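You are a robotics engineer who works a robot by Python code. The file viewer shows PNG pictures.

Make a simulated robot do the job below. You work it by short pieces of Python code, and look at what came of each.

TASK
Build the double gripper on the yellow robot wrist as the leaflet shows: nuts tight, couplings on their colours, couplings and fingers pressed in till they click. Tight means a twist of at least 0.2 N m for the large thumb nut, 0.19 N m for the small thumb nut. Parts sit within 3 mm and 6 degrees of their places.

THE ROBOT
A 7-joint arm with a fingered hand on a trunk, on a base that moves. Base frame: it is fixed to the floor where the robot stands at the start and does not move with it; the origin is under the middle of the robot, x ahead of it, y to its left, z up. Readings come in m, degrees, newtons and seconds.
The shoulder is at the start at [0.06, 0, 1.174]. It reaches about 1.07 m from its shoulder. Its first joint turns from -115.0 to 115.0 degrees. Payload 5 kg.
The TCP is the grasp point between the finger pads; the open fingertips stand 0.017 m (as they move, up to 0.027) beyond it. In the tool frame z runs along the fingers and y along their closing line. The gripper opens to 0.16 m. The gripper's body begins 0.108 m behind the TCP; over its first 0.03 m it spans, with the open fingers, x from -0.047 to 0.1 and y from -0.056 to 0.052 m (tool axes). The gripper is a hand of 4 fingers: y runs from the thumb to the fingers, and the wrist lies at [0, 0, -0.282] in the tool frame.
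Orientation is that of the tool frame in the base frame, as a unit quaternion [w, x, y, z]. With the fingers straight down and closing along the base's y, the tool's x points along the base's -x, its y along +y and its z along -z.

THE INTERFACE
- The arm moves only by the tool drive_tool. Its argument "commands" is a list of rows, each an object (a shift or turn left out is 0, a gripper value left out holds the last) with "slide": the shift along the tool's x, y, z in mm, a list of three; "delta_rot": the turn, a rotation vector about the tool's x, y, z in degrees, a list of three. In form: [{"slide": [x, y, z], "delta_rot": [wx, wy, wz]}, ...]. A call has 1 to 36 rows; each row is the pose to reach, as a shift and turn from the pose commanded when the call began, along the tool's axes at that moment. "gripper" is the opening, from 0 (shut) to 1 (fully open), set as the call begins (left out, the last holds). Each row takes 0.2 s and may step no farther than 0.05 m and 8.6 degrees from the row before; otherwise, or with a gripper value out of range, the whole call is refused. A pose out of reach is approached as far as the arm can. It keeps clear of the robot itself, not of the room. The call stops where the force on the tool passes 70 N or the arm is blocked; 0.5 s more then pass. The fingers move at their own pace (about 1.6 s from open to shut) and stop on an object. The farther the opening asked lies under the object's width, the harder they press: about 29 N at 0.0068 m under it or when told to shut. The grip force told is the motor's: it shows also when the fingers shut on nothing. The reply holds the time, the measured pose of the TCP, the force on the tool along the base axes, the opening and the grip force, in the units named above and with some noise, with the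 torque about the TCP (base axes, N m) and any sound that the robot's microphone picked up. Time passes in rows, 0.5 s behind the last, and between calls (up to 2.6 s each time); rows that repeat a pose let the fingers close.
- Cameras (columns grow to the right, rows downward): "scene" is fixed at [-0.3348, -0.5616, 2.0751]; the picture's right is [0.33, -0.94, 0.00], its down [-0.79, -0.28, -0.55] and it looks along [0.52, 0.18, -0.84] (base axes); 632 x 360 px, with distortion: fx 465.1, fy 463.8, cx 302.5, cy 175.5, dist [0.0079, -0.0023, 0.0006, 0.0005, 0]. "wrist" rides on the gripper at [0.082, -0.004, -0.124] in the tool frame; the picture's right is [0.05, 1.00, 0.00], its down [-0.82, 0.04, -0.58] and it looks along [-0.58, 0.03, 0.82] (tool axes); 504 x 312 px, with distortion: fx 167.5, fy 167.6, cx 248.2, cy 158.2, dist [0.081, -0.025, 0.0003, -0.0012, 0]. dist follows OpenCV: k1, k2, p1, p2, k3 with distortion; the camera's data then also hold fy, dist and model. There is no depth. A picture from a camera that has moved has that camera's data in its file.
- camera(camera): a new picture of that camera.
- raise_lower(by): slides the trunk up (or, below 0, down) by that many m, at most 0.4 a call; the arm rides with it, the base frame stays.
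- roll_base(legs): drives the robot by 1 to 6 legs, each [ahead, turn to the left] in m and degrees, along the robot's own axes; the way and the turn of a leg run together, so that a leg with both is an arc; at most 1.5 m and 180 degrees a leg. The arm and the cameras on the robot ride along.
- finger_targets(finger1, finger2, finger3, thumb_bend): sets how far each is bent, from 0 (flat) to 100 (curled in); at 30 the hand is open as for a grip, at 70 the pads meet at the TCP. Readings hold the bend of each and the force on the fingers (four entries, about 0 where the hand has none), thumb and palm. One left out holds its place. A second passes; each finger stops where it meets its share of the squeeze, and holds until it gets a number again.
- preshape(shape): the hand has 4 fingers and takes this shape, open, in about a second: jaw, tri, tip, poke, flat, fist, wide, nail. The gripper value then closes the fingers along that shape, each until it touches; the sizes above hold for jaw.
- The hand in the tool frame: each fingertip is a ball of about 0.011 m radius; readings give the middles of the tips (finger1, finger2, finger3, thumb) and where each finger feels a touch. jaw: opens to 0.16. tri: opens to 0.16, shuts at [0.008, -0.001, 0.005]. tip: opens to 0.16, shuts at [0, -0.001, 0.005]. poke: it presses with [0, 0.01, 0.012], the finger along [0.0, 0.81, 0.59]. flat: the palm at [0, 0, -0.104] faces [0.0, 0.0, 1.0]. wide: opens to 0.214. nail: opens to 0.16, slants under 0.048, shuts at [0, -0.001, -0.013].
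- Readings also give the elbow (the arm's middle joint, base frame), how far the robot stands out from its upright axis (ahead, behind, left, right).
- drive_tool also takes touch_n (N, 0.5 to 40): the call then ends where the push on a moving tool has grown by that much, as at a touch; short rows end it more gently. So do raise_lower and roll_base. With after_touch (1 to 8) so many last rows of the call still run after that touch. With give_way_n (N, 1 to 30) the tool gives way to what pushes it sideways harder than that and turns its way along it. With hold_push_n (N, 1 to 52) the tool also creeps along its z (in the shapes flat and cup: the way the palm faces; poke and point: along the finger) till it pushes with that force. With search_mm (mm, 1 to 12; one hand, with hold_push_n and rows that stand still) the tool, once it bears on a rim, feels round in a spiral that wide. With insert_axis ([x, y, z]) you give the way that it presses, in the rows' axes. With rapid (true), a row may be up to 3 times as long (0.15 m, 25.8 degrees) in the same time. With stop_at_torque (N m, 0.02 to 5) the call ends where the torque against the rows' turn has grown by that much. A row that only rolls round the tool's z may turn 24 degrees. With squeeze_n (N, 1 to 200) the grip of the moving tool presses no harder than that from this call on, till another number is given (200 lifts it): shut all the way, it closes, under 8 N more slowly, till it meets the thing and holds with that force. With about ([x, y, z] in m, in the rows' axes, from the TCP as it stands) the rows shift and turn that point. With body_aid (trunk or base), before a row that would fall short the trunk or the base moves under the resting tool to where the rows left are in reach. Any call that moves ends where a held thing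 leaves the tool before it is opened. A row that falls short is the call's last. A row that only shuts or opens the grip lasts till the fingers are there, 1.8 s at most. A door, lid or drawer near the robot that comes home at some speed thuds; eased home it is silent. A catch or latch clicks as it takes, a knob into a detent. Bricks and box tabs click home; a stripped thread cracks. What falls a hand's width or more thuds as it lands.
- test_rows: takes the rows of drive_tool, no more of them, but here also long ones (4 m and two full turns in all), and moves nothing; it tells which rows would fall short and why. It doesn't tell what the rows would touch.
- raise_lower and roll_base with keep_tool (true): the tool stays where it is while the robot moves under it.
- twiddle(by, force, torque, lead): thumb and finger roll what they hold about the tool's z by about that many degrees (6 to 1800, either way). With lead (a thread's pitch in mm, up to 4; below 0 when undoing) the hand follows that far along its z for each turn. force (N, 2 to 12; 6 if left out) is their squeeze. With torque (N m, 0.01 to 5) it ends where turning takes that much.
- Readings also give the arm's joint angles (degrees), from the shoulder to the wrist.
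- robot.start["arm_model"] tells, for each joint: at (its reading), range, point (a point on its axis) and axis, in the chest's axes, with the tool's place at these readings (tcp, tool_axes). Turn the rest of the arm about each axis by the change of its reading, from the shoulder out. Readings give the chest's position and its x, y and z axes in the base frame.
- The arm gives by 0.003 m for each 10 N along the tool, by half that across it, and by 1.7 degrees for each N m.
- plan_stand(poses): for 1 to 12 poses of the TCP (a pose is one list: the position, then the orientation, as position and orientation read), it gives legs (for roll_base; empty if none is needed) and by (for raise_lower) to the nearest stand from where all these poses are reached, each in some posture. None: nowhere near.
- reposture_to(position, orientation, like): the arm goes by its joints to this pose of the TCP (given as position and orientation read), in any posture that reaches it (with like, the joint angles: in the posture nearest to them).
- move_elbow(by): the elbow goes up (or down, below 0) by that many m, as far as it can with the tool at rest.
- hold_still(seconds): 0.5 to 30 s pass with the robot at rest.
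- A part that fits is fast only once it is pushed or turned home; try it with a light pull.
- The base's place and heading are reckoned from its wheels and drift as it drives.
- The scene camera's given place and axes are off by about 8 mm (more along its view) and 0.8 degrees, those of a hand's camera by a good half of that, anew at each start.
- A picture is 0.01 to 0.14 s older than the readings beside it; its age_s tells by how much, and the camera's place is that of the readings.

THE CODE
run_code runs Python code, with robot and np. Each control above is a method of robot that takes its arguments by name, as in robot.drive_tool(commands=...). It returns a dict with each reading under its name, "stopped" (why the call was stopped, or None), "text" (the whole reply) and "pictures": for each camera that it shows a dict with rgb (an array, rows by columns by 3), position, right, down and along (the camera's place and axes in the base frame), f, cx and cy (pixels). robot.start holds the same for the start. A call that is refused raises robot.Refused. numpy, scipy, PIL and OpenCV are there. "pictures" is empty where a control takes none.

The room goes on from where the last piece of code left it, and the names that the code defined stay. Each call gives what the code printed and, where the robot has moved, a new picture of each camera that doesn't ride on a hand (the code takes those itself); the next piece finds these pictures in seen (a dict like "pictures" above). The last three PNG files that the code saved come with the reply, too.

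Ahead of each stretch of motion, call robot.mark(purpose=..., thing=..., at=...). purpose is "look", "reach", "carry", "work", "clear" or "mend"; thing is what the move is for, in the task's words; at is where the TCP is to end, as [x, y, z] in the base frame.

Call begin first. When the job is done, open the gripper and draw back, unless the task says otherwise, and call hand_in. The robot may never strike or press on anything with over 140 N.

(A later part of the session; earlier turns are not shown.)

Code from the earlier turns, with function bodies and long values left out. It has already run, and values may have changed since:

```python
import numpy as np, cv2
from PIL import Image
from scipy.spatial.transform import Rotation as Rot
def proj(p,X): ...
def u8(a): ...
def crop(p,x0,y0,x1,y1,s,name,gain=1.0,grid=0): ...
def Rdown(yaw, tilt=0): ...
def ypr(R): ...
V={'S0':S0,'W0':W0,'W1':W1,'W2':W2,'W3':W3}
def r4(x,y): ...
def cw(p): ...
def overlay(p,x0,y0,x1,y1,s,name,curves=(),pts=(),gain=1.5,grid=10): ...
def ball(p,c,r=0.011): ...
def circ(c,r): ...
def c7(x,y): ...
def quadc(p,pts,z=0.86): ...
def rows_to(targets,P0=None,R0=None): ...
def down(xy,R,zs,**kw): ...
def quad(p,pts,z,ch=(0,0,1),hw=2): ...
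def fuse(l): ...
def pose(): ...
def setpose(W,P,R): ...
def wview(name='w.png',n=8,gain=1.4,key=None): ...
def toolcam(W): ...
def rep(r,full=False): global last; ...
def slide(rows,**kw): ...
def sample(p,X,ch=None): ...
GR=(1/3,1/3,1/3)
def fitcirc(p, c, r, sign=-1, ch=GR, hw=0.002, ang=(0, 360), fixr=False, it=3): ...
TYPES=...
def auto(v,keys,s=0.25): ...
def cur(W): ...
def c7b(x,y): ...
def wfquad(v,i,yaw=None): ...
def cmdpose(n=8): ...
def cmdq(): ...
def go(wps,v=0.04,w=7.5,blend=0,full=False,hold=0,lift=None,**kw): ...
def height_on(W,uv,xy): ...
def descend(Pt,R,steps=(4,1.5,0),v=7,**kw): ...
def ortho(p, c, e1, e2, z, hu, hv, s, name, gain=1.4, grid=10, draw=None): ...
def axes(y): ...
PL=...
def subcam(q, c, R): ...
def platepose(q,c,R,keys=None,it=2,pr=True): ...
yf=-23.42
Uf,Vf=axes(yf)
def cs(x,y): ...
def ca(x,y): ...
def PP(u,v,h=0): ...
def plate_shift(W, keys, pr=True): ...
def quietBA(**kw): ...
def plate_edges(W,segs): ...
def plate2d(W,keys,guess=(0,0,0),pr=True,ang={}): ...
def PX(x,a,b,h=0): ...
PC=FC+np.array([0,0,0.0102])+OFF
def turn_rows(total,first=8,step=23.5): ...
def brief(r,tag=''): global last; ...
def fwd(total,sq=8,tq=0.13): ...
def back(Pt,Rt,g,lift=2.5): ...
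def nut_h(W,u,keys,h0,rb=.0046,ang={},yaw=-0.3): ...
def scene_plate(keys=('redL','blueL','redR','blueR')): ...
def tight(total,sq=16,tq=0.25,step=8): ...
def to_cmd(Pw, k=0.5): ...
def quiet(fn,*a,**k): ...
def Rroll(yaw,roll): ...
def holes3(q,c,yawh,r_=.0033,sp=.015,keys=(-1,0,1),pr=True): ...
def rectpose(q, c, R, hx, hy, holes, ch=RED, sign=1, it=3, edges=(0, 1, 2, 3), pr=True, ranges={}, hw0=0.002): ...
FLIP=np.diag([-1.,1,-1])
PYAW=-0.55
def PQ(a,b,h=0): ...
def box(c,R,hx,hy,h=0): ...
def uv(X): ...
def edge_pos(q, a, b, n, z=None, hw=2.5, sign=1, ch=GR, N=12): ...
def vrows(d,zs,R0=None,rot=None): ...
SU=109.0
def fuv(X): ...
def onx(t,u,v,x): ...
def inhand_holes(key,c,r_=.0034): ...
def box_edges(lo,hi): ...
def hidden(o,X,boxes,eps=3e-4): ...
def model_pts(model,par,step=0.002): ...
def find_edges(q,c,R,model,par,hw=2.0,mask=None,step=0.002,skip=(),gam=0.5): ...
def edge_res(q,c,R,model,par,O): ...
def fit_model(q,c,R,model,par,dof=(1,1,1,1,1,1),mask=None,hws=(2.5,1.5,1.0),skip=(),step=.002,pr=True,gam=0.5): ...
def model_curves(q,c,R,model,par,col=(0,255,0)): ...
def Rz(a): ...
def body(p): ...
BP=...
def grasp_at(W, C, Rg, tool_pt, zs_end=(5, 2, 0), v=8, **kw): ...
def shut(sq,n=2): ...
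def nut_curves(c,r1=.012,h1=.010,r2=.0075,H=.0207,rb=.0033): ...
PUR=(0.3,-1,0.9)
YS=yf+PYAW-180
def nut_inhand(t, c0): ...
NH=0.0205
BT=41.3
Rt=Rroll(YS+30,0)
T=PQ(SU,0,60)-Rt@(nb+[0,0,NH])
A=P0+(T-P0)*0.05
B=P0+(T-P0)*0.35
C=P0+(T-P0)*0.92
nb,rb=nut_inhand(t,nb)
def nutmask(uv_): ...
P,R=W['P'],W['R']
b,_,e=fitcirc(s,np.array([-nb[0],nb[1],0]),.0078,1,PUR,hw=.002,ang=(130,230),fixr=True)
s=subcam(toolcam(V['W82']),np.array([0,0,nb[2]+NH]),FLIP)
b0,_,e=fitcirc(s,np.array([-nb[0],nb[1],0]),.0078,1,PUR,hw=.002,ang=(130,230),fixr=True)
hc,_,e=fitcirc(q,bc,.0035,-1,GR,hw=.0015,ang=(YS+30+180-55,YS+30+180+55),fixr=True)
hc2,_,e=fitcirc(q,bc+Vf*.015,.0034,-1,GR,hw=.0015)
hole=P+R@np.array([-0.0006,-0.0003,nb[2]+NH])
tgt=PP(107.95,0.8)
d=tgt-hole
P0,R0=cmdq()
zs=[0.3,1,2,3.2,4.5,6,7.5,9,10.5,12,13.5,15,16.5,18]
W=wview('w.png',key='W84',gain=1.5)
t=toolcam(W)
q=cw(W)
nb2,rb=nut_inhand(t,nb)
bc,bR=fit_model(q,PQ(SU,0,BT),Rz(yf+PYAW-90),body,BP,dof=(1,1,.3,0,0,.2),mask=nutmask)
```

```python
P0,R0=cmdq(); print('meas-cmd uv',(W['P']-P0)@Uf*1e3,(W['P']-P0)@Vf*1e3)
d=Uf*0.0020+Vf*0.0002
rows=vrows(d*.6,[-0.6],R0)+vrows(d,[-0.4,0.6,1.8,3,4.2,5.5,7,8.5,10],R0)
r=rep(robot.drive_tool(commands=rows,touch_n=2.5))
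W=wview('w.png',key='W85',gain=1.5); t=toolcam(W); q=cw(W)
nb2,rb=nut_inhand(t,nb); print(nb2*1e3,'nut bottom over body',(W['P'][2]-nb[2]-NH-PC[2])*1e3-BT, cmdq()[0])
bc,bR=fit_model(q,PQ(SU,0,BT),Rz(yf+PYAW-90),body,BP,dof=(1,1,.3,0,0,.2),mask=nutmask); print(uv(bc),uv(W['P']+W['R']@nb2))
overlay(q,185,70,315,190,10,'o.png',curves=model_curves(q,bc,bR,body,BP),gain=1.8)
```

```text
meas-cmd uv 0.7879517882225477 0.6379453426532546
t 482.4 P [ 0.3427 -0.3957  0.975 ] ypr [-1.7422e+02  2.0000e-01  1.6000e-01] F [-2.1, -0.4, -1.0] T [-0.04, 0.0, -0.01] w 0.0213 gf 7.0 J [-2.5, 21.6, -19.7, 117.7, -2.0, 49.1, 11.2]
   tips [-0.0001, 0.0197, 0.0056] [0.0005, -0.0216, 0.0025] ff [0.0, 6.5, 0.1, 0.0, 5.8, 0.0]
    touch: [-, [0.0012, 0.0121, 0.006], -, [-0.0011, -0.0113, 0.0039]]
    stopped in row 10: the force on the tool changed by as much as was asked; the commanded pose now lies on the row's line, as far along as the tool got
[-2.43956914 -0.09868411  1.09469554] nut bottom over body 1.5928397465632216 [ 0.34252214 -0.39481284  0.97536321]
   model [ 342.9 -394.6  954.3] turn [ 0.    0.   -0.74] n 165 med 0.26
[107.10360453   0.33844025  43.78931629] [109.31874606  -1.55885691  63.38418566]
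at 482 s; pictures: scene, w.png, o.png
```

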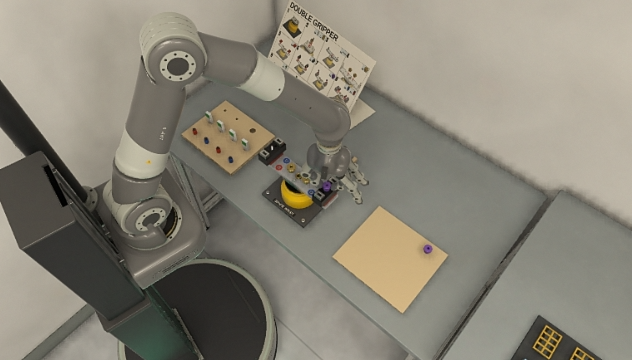

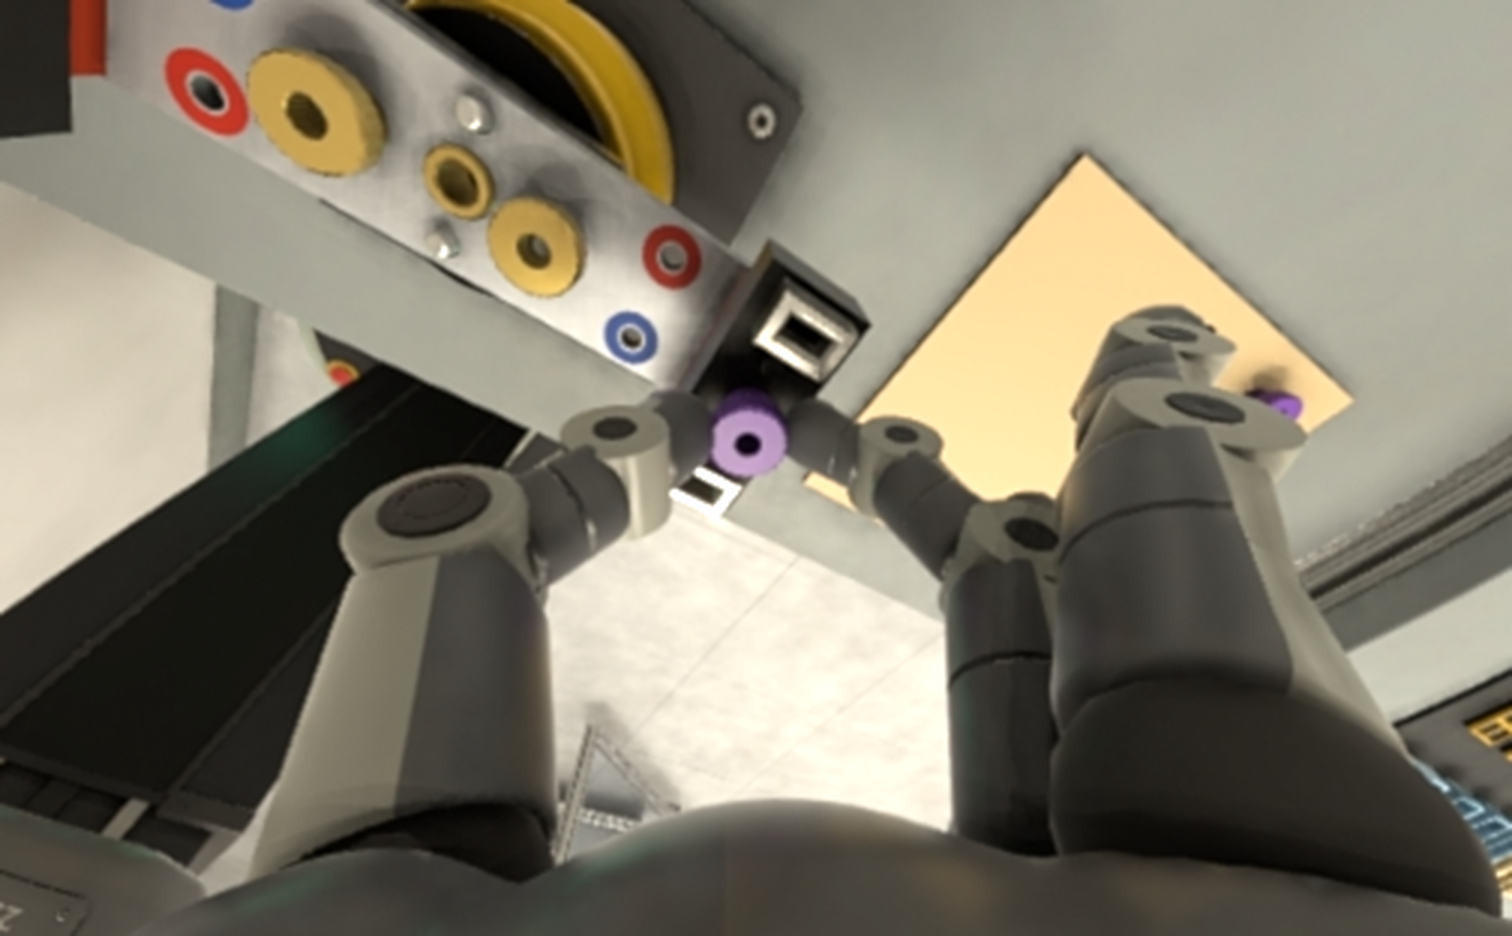

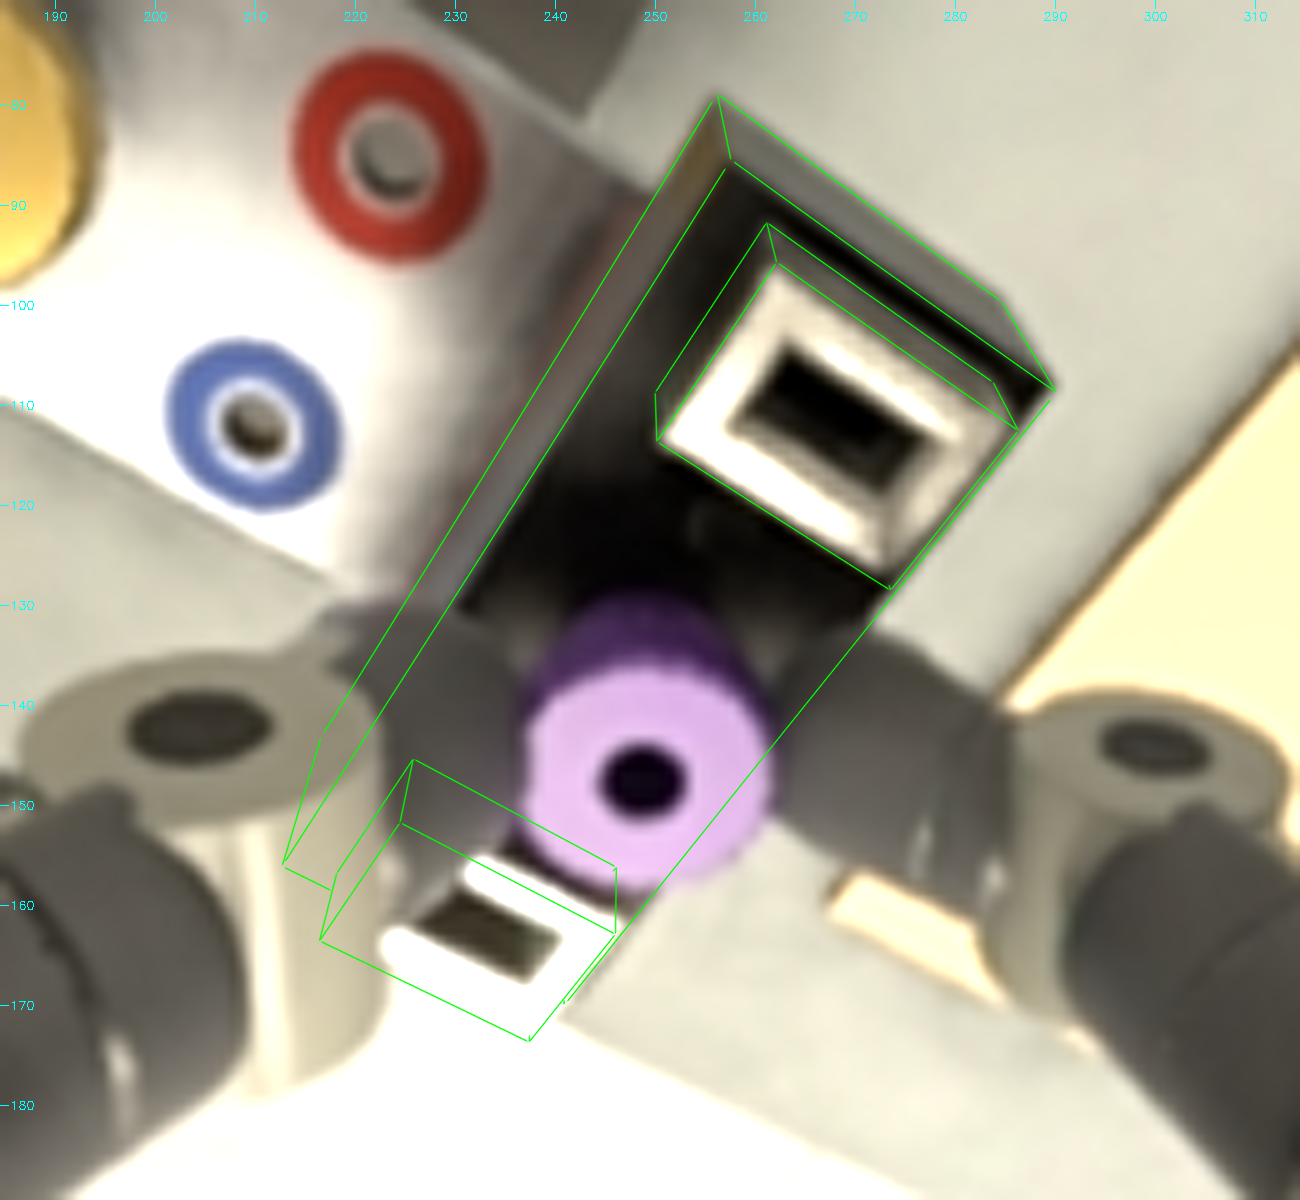

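```python
for key in ['W82','W83','W84','W85']:
    t=toolcam(V[key]); s=subcam(t,np.array([0,0,.0011]),FLIP)
    b,rb,e=fitcirc(s,np.zeros(3),.0036,-1,GR,hw=.003); b,rb,e=fitcirc(s,b,rb,-1,GR,hw=.0012)
    c_,r_,e2=fitcirc(s,b,.011,1,(.5,-.2,.7),hw=.0015,ang=(50,310))
    print(key,(b*1e3).round(2),round(rb*1e3,2),(c_*1e3).round(2),round(r_*1e3,2),round(e2,2))
for key in ['W83','W84','W85']:
    W=V[key]; q=cw(W); x=plate2d(W,['redR','blueR','redL'],guess=(0,0,PYAW))
    # camera height from the ring spacing
    cs=[fitcirc(q,PX(x,*PL[k][:2]),.0102,*TYPES[k][1:],hw=.0015)[0] for k in ['redR','blueR','redL']]
    print(key,'ring spans',np.linalg.norm(cs[0]-cs[1])*1e3,np.linalg.norm(cs[1]-cs[2])*1e3,'stud',uv(PX(x,SU,0)).round(1),'TCP',uv(W['P']).round(1))
    t=toolcam(W); nb2,_=nut_inhand(t,nb); X=height_on(W,proj(t,nb2)[0],PX(x,SU,0)); print('   nut top on axis',uv(X).round(1))
```

```text
W82 [ 0.73 -0.8   0.  ] 3.68 [ 0.23 -0.55  0.  ] 11.05 0.23
W83 [ 0.47 -0.55  0.  ] 3.7 [ 0.31 -0.5   0.  ] 11.11 0.3
W84 [ 0.48 -0.74  0.  ] 3.8 [ 0.22 -0.6   0.  ] 11.2 0.21
W85 [ 2.46 -0.1   0.  ] 3.78 [ 1.97 -0.09  0.  ] 11.0 0.44
plate u,v,yaw [ 1.29  0.52 -0.51] res [[0.1, -0.0], [0.2, 0.1], [-0.3, -0.0]]
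W83 ring spans 34.10574162197739 131.51475556874107 stud [110.3  -0.5   0. ] TCP [111.5   1.5  79.8]
   nut top on axis [111.5   0.3  77.8]
plate u,v,yaw [ 0.77 -0.11 -0.66] res [[0.1, 0.0], [0.1, -0.0], [-0.1, -0.0]]
W84 ring spans 33.97003747029379 131.77972059656977 stud [109.8  -1.4   0. ] TCP [106.3   0.7  73.2]
   nut top on axis [107.5  -2.8  66.8]
plate u,v,yaw [ 0.83  0.21 -0.66] res [[0.0, -0.0], [0.2, 0.1], [-0.2, -0.0]]
W85 ring spans 34.09408956809428 131.67565321925508 stud [109.8  -1.    0. ] TCP [108.2   0.6  64.5]
   nut top on axis [109.2  -1.4  63.6]
at 482 s; pictures: none, as the robot has not moved
```

```python
robot.mark(purpose='work',thing='small thumb nut',at=[0.3412,-0.3958,0.974])
r=rep(robot.drive_tool(commands=[{'slide':[-1.0,0.3,0]},{'slide':[-1.7,0.5,0]},{'slide':[-1.7,0.5,0.8]},{'slide':[-1.7,0.5,1.6]},{'slide':[-1.7,0.5,2.4]},{'slide':[-1.7,0.5,3.2]}],touch_n=3))
def nut_state(key,sgn,keys,pr=True):
    W=wview(None,key=key); q=cw(W); x=plate2d(W,keys,guess=(0,0,PYAW),pr=False); t=toolcam(W)
    ax=PX(x,sgn*SU,0); c0=W['R'].T@(ax+[0,0,.064]-W['P']); nb2,_=nut_inhand(t,c0); X=height_on(W,proj(t,nb2)[0],ax)
    print('stud',uv(ax).round(1)[:2],'TCP',uv(W['P']).round(1),'nut top',uv(X).round(1),'in tool',(W['R'].T@(X-W['P'])*1e3).round(1),'px',proj(t,nb2)[0].round(1)); return ax,X
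ax,X=nut_state('W86',1,['redR','blueR','redL']); print(cmdq()[0])
crop(V['W86'],185,70,315,190,10,'o.png',gain=1.8,grid=10);
```

```text
t 484.0 P [ 0.3415 -0.3955  0.9744] ypr [-1.7419e+02  2.6000e-01  1.0000e-01] F [0.5, 0.0, -0.6] T [0.0, 0.01, 0.01] w 0.0217 gf 6.7 J [-2.4, 21.6, -19.7, 117.8, -1.9, 49.0, 11.0]
   tips [-0.0001, 0.0197, 0.0056] [0.0005, -0.0216, 0.0025] ff [0.1, 6.1, 0.0, 0.0, 6.5, 0.0]
    touch: [-, [0.0007, 0.0122, 0.0062], -, [-0.0015, -0.0108, 0.0031]]
    stopped in row 6: the force on the tool changed by as much as was asked; the commanded pose now lies on the row's line, as far along as the tool got
stud [109.7  -1.6] TCP [108.5  -0.6  63.9] nut top [108.9  -2.   64.1] in tool [-1.5 -0.4 -0.2] px [248.7 147.5]
[ 0.34084569 -0.39565634  0.97419981]
at 484 s; pictures: scene, o.png
```

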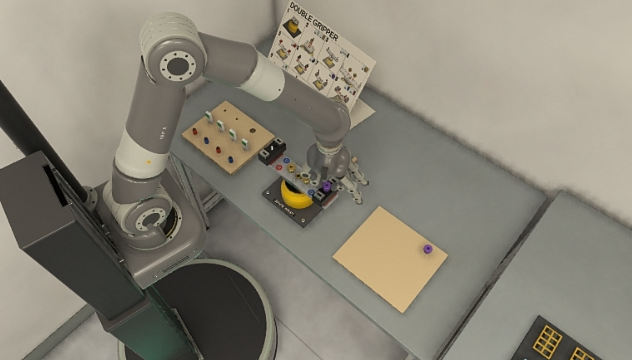

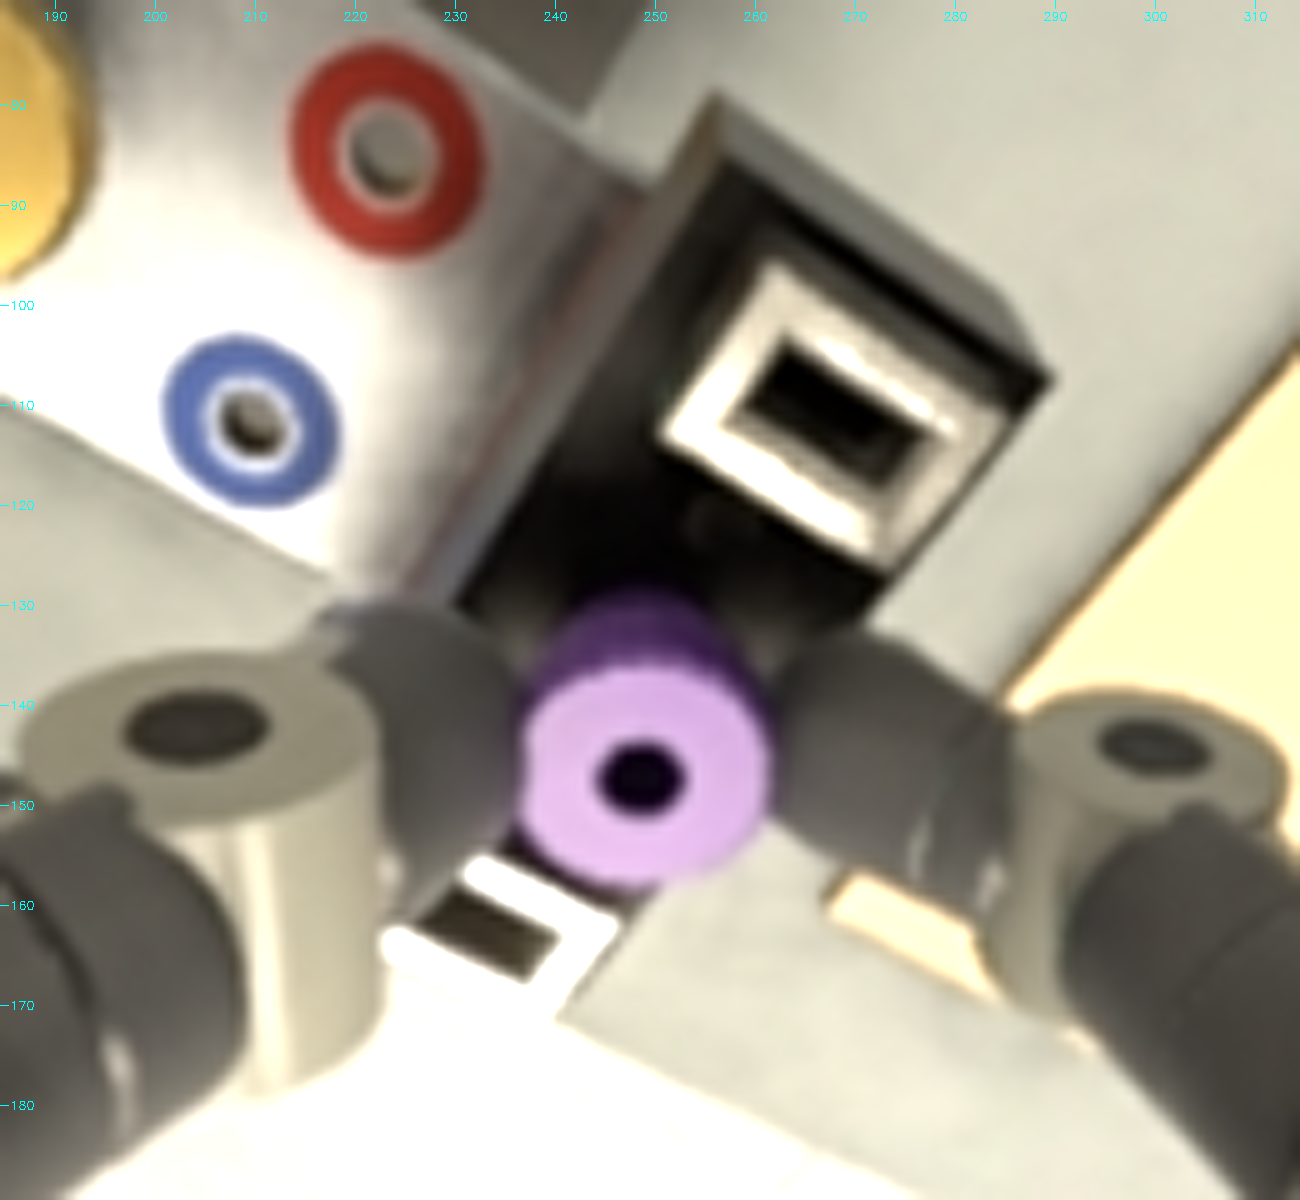

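```python
rows=[{'delta_rot':[0,0,a]} for a in(8,24,42,57)]
try:
    r=brief(robot.drive_tool(commands=rows,about=[-0.0015,-0.0004,0],stop_at_torque=0.13),'fwd')
except robot.Refused as e:
    print('refused',e)
    rows=[{'delta_rot':[0,0,float(a)]} for a in np.linspace(6,57,7)]
    r=brief(robot.drive_tool(commands=rows,about=[-0.0015,-0.0004,0],stop_at_torque=0.13),'fwd')
ax,X=nut_state('W87',1,['redR','blueR']); print(cmdq()[0])
Image.fromarray(u8(V['W87']['rgb']*1.5)).resize((1512,936),Image.LANCZOS).save('w.png')
```

```text
fwd t 485.3 [ 0.3398 -0.3969  0.9752] yaw 128.79 F [1.5, 1.4, 0.1] T [0.0, -0.01, -0.01] w 0.0216 ff 4.8 7.5 J -13.2 -32.6 61.1 [None, [-0.0001, 0.0108, 0.0062], None, [0.0003, -0.0117, 0.0029]] []
stud [109.7  -1.7] TCP [110.4  -1.5  64.7] nut top [109.3  -1.5  64.6] in tool [-0.5 -1.   0.1] px [248.  146.4]
[ 0.33976415 -0.39710734  0.97414185]
at 485 s; pictures: scene, w.png
```

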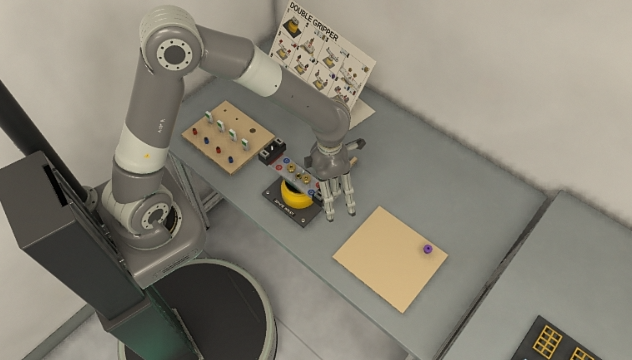

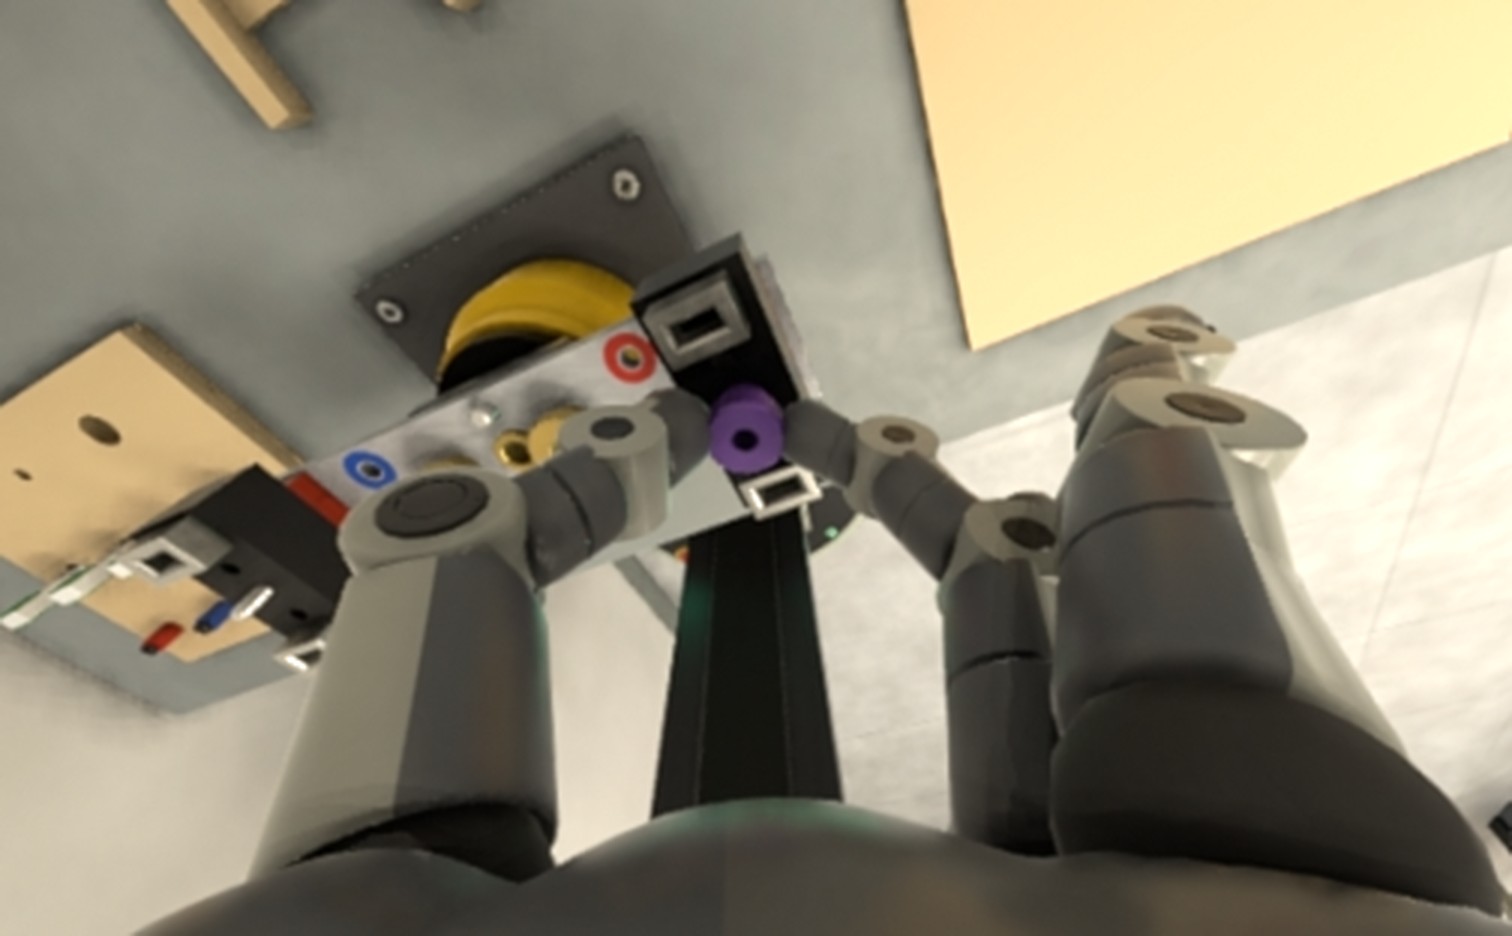

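```python
AB=np.array([-0.0003,-0.0017,0])
def roll_rows(total,first=9,step=23.5):
    tot=abs(total); n=max(int(np.ceil((tot-2*first)/step)),1)
    return np.sign(total)*np.r_[first+np.arange(n+1)/n*(tot-2*first),tot]
def wind_back(axis,z,yaw_to,g,pre=(0.3,1.0),ab=AB):
    # rise to z over the axis and turn anticlockwise to yaw_to (about the point ab)
    P0,R0=cmdq(); y0=ypr(R0)[0]; tot=(yaw_to-y0)%360
    Rl=Rdown(y0); T=np.r_[axis[:2],z]; s=(R0.T@(T-(P0+R0@ab))*1e3).round(2)
    lev=np.degrees(Rot.from_matrix(R0.T@Rl).as_rotvec())
    rows=[{'slide':(s*k).tolist(),'delta_rot':(lev*k).tolist()} for k in pre]
    for a in roll_rows(tot):
        M=R0.T@Rdown(y0+a); rv=Rot.from_matrix(M).as_rotvec(); ang=np.linalg.norm(rv)
        if a>180: rv=rv/ang*(ang-2*np.pi)
        rows.append({'slide':s.tolist(),'delta_rot':np.degrees(rv).round(4).tolist()})
    return rows
SR=PP(109.6,-1.4)
rows=wind_back(SR,PC[2]+0.0815,-50,0.17,pre=(0,0.25,0.7,1.0))
print(len(rows),rows[4],rows[-1]); print(robot.test_rows(commands=rows)['text'][:200])
r=brief(robot.drive_tool(commands=rows,gripper=0.17,about=AB.tolist()),'back')
ax,X=nut_state('W88',1,['redR','blueR']); print(cmdq()[0])
Image.fromarray(u8(V['W88']['rgb']*1.5)).resize((1512,936),Image.LANCZOS).save('w.png')
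```

```text
13 {'slide': [-0.11, 0.69, -17.85], 'delta_rot': [-0.0764, 0.0173, -9.0003]} {'slide': [-0.11, 0.69, -17.85], 'delta_rot': [-0.0357, -0.1183, -180.9003]}
every row is in reach
fingertips at the last pose, as now bent (base frame): [[0.398, -0.309, 0.99], [0.354, -0.385, 0.986], [0.431, -0.359, 0.987], [0.322, -0.411, 0.989]]
back t 488.7 [ 0.3421 -0.3953  0.991 ] yaw -49.81 F [0.2, 0.9, -0.6] T [0.0, 0.02, -0.03] w 0.0293 ff 0.0 0.0 J 18.3 4.2 -102.8  []
stud [110.4  -1.9] TCP [ 1.08e+02 -1.00e-01  8.05e+01] nut top [109.6  -1.5  63.1] in tool [ 0.6 -2.  17.4] px [247.  135.9]
[ 0.34176707 -0.39456611  0.99206519]
at 489 s; pictures: scene, w.png
```

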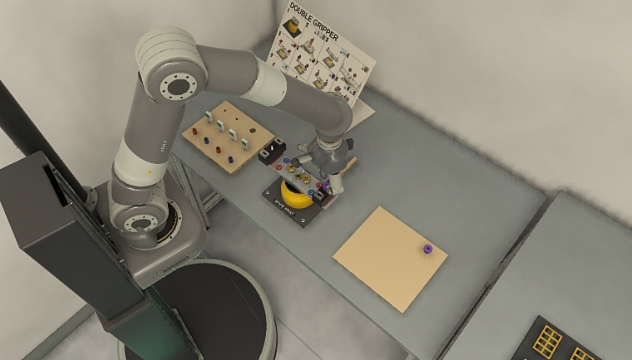

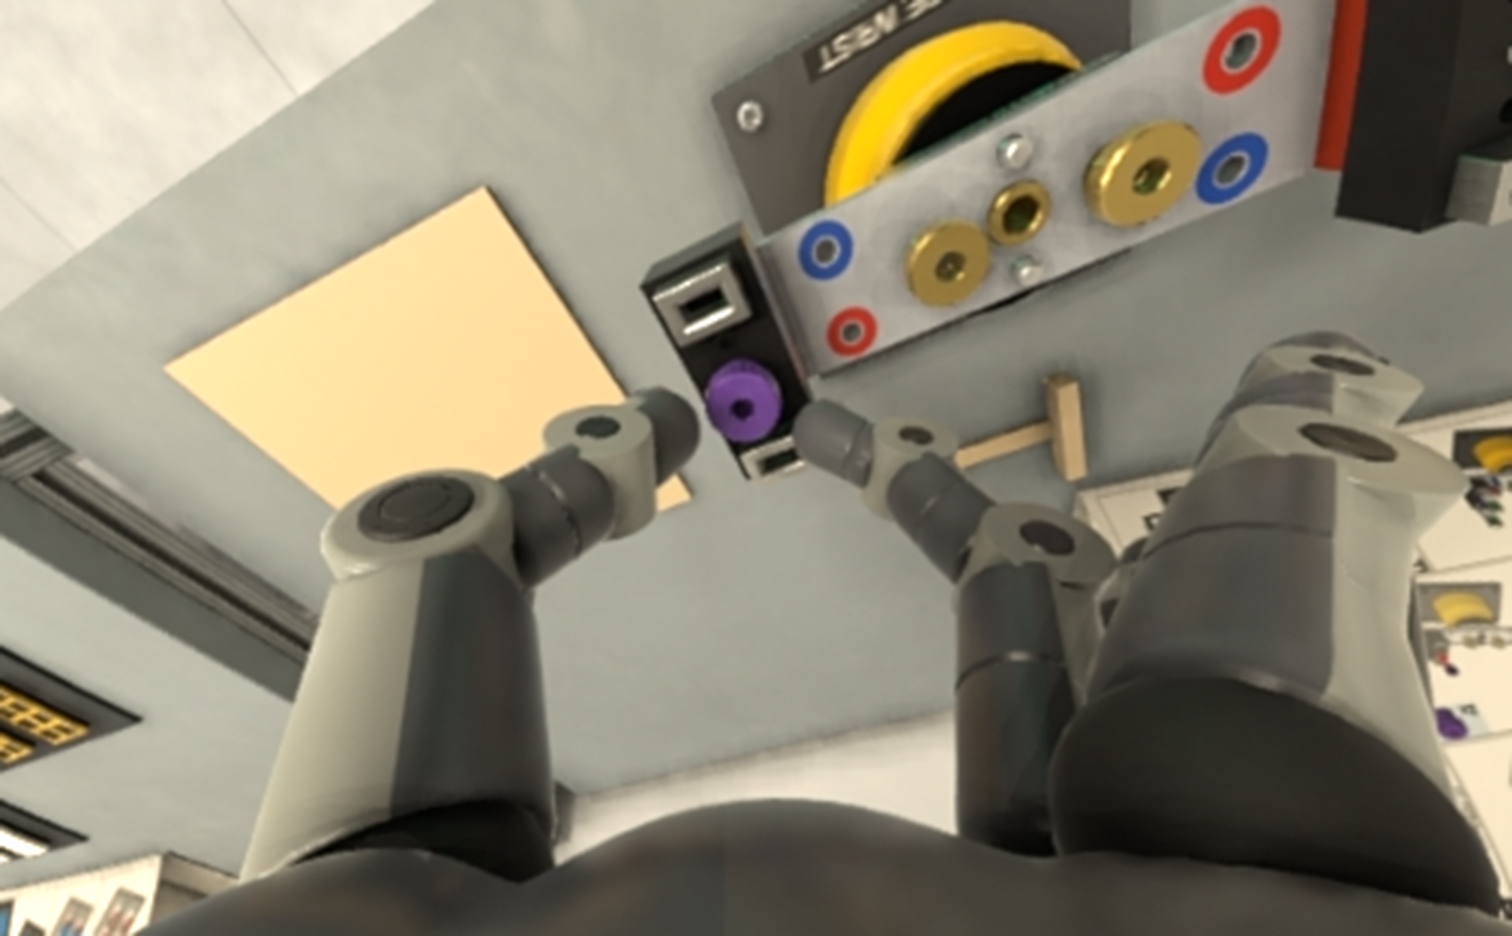

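```python
AB=np.array([-0.0002,-0.0022,0])
def spin(total,push=5,g=0.055,shift=(0,0,0),wait=3,tq=0.1):
    rows=[{'slide':list(map(float,shift))}]*wait+[{'slide':list(map(float,shift)),'delta_rot':[0,0,float(a)]} for a in roll_rows(total)]
    return brief(robot.drive_tool(commands=rows,gripper=g,about=AB.tolist(),hold_push_n=push,stop_at_torque=tq),'spin')
r=spin(240,shift=(0.5,0.2,0))
print(last['fingertips'],last['finger forces'])
W=wview('w.png',key='W89',gain=1.5)
crop(W,185,100,315,190,12,'o.png',gain=1.8,grid=10); print(cmdq()[0])
```

```text
spin t 493.1 [ 0.3396 -0.3993  0.9887] yaw 155.95 F [0.2, 0.1, 0.3] T [-0.01, -0.01, -0.02] w 0.0077 ff 0.0 1.0 J -7.6 -26.1 37.8 [None, None, None, [0.0005, -0.0125, 0.0151]] ['stopped in row 12: the held thing left the tool; the commanded pose is now the measured one']
[[0.0306, 0.1243, -0.0147], [-0.0001, 0.0147, 0.0054], [-0.0299, 0.123, -0.0135], [0.0007, -0.0188, 0.0042]] [0.0, 0.0, 0.1, 0.1, 1.0, 0.1]
[ 0.3392314  -0.39804498  0.98899485]
at 493 s; pictures: scene, w.png, o.png
```

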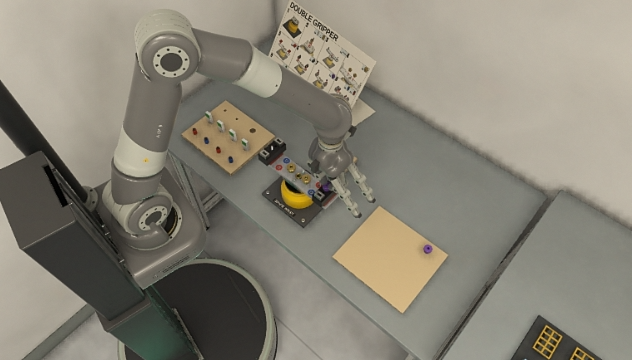

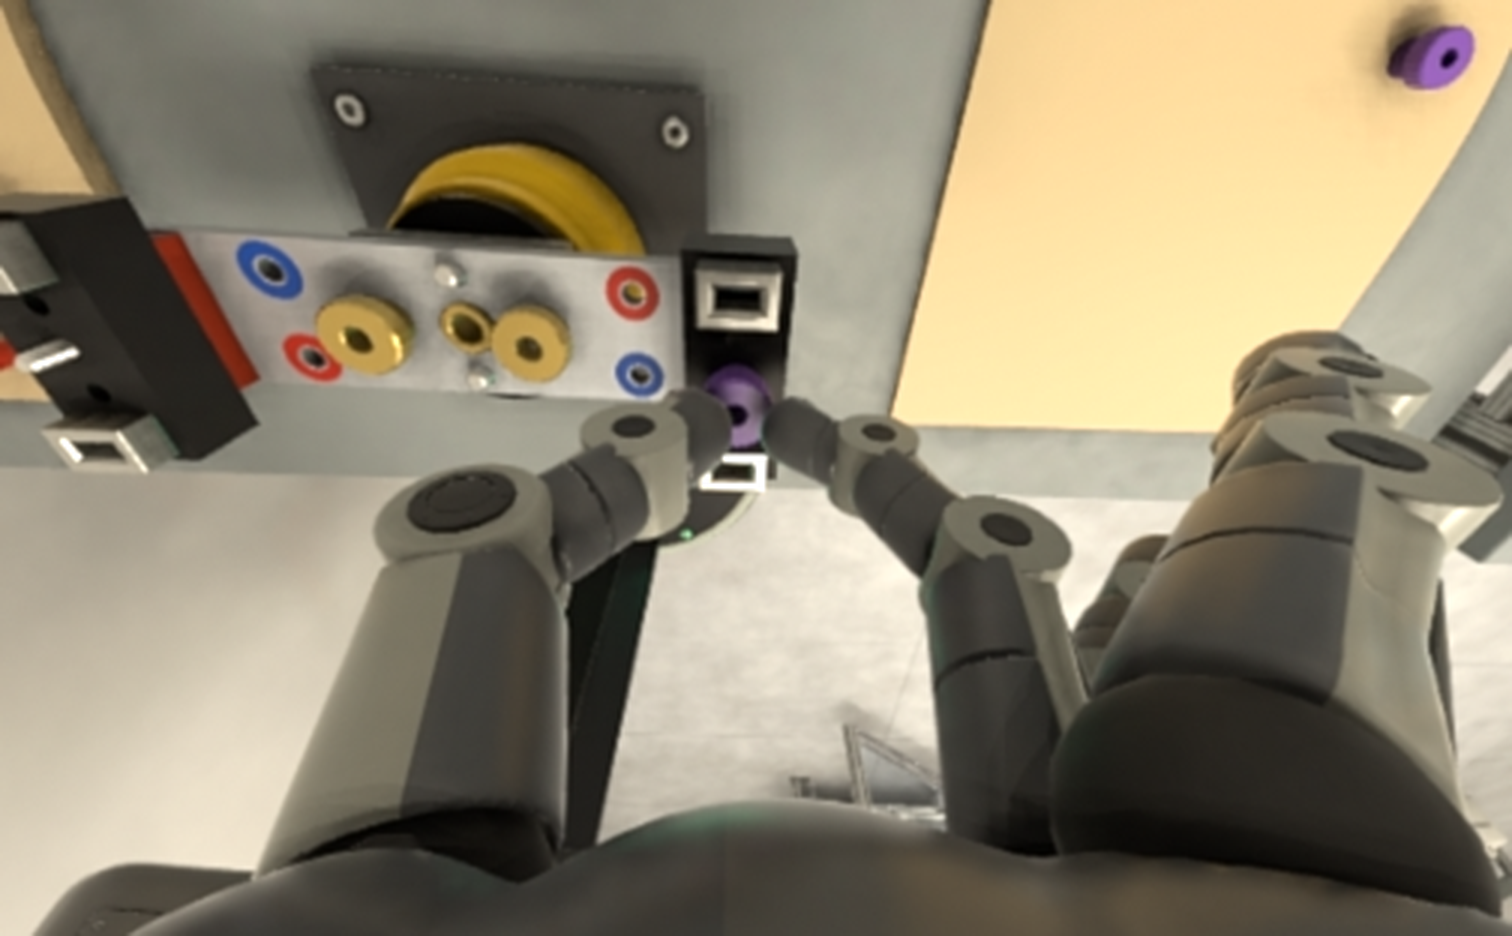

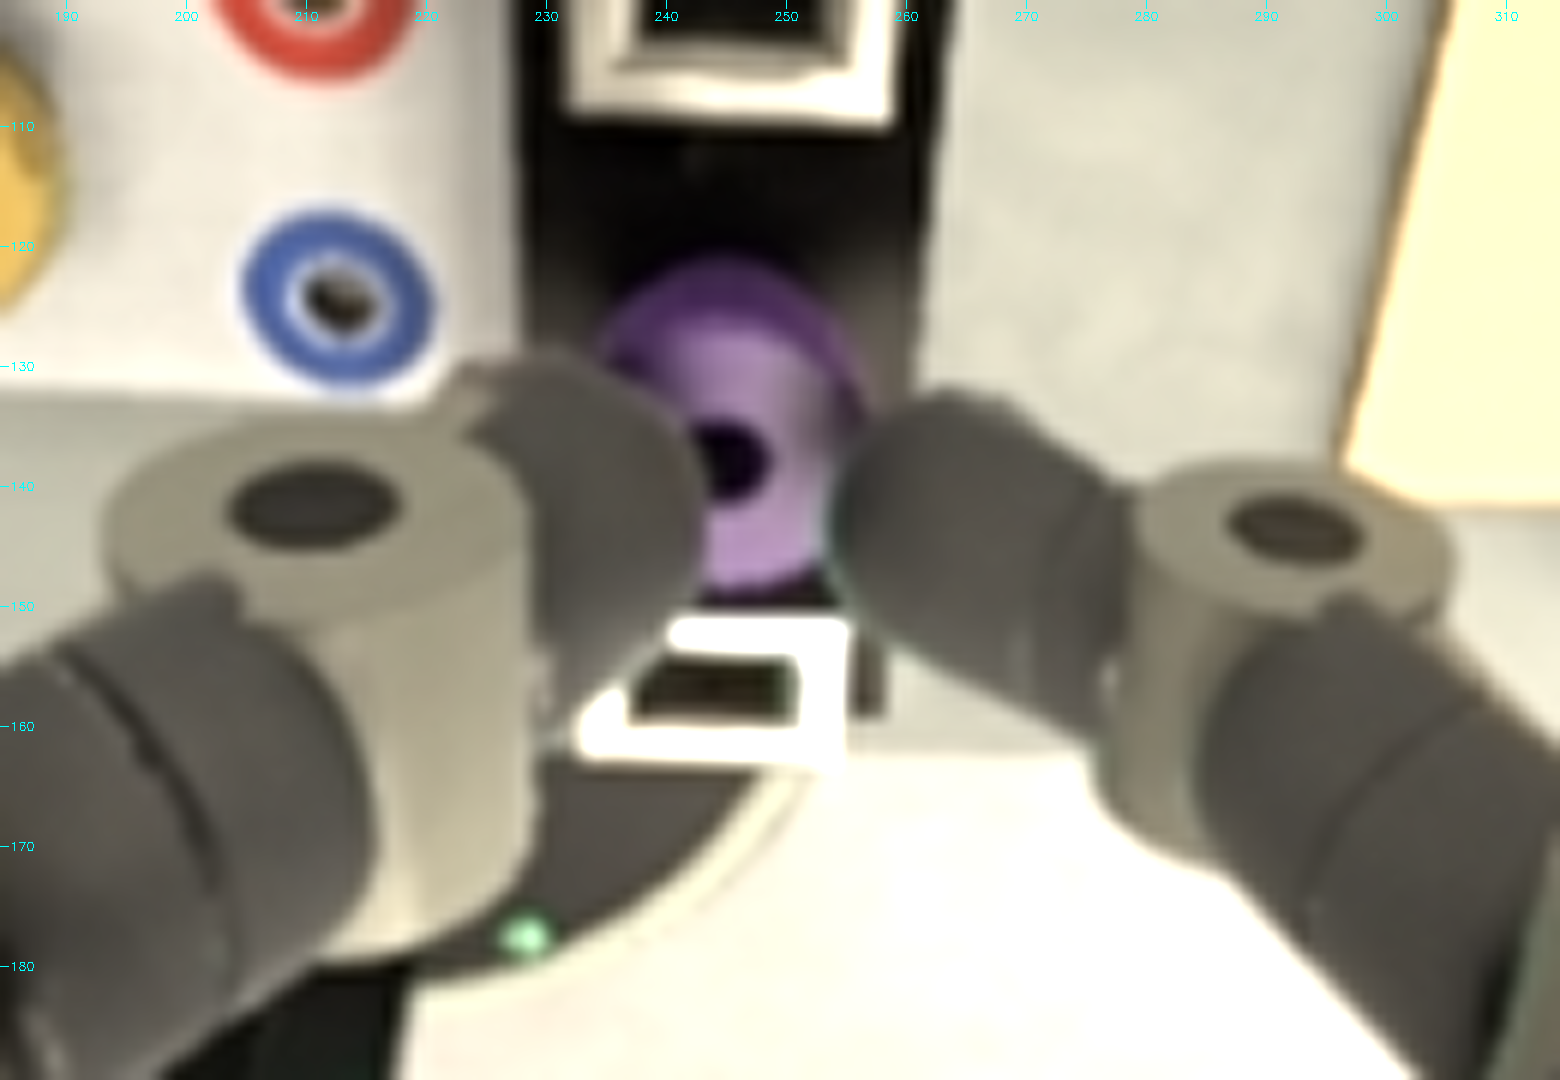

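```python
def nut_over_body(key,sgn,ang=(0,360),mask=None,pr=True):
    W=V[key]; q=cw(W)
    x=plate2d(W,['redR','blueR'] if sgn>0 else ['redL','blueL'],guess=(0,0,PYAW),pr=False); 
    cen=PX(x,sgn*66,0)-PQ(sgn*66,0); ax=PQ(sgn*SU,0)+cen
    t=toolcam(W); c0=W['R'].T@(ax+[0,0,.0635]-W['P'])
    s=subcam(t,np.array([0,0,c0[2]]),FLIP); b=np.array([-c0[0],c0[1],0])
    for hw in(.0025,.0012): b,rb,e=fitcirc(s,b,.0037,-1,GR,hw=hw,ang=ang,fixr=True)
    px=proj(s,b)[0]; X=height_on(W,px,ax)
    bc,bR=fit_model(q,ax+[0,0,.042],Rz(yf+PYAW-90),body,BP,dof=(1,1,.02,0,0,.05),mask=mask,pr=False); X2=height_on(W,px,bc)
    if pr: print(key,'yaw',ypr(W['R'])[0],'nut top by rings',uv(X).round(1),'by body',uv(X2).round(1),'in tool',(W['R'].T@(X-W['P'])*1e3).round(1))
    return X
for k in ['W85','W86','W87','W88']: nut_over_body(k,1,mask=nutmask)
nut_over_body('W89',1,ang=(-20,200),mask=nutmask);
```

```text
W85 yaw -174.22 nut top by rings [109.2  -1.3  63.8] by body [108.1   0.3  67.1] in tool [-2.2 -0.1  0.7]
W86 yaw -174.19 nut top by rings [108.9  -2.   64.2] by body [107.9  -0.5  67.1] in tool [-1.5 -0.4 -0.3]
W87 yaw 128.79 nut top by rings [109.6  -0.8  65.9] by body [109.7  -0.6  66.3] in tool [ 0.3 -1.1 -1.2]
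W88 yaw -49.81 nut top by rings [109.3  -2.1  64.1] by body [109.2  -2.4  64.8] in tool [ 1.2 -2.1 16.3]
W89 yaw 155.95 nut top by rings [108.5  -0.7  64.4] by body [108.5   0.2  66.1] in tool [ 0.  -4.3 13.8]
at 493 s; pictures: none, as the robot has not moved
```

```python
AB=np.array([-0.0002,-0.0046,0])
r=spin(96,push=6,g=0.10,shift=(0.2,0.3,0),wait=2,tq=0.07)
print(last['fingertips'],last['finger forces'])
W=wview('w.png',key='W90',gain=1.5)
crop(W,185,100,315,190,12,'o.png',gain=1.8,grid=10); print(cmdq()[0])
nut_over_body('W90',1,ang=(-20,200),mask=nutmask);
```

```text
spin t 495.6 [ 0.3393 -0.3941  0.9831] yaw 60.07 F [5.6, -0.3, 8.6] T [-0.07, -0.16, 0.02] w 0.0155 ff 0.6 9.5 J -26.7 -48.8 120.1 [None, [0.0003, 0.0092, 0.0095], None, [0.0023, -0.0138, 0.0106]] []
[[0.0305, 0.125, -0.0147], [0.0009, 0.0189, 0.0066], [-0.0301, 0.1227, -0.0129], [0.0003, -0.0224, 0.0052]] [0.0, 0.6, 0.1, 0.1, 9.5, 0.1]
[ 0.33693011 -0.39207988  0.98100881]
W90 yaw 60.07 nut top by rings [111.3  -0.7  65.8] by body [110.7  -0.7  64.8] in tool [ 2.9 -2.6  6.8]
at 496 s; pictures: scene, w.png, o.png
```

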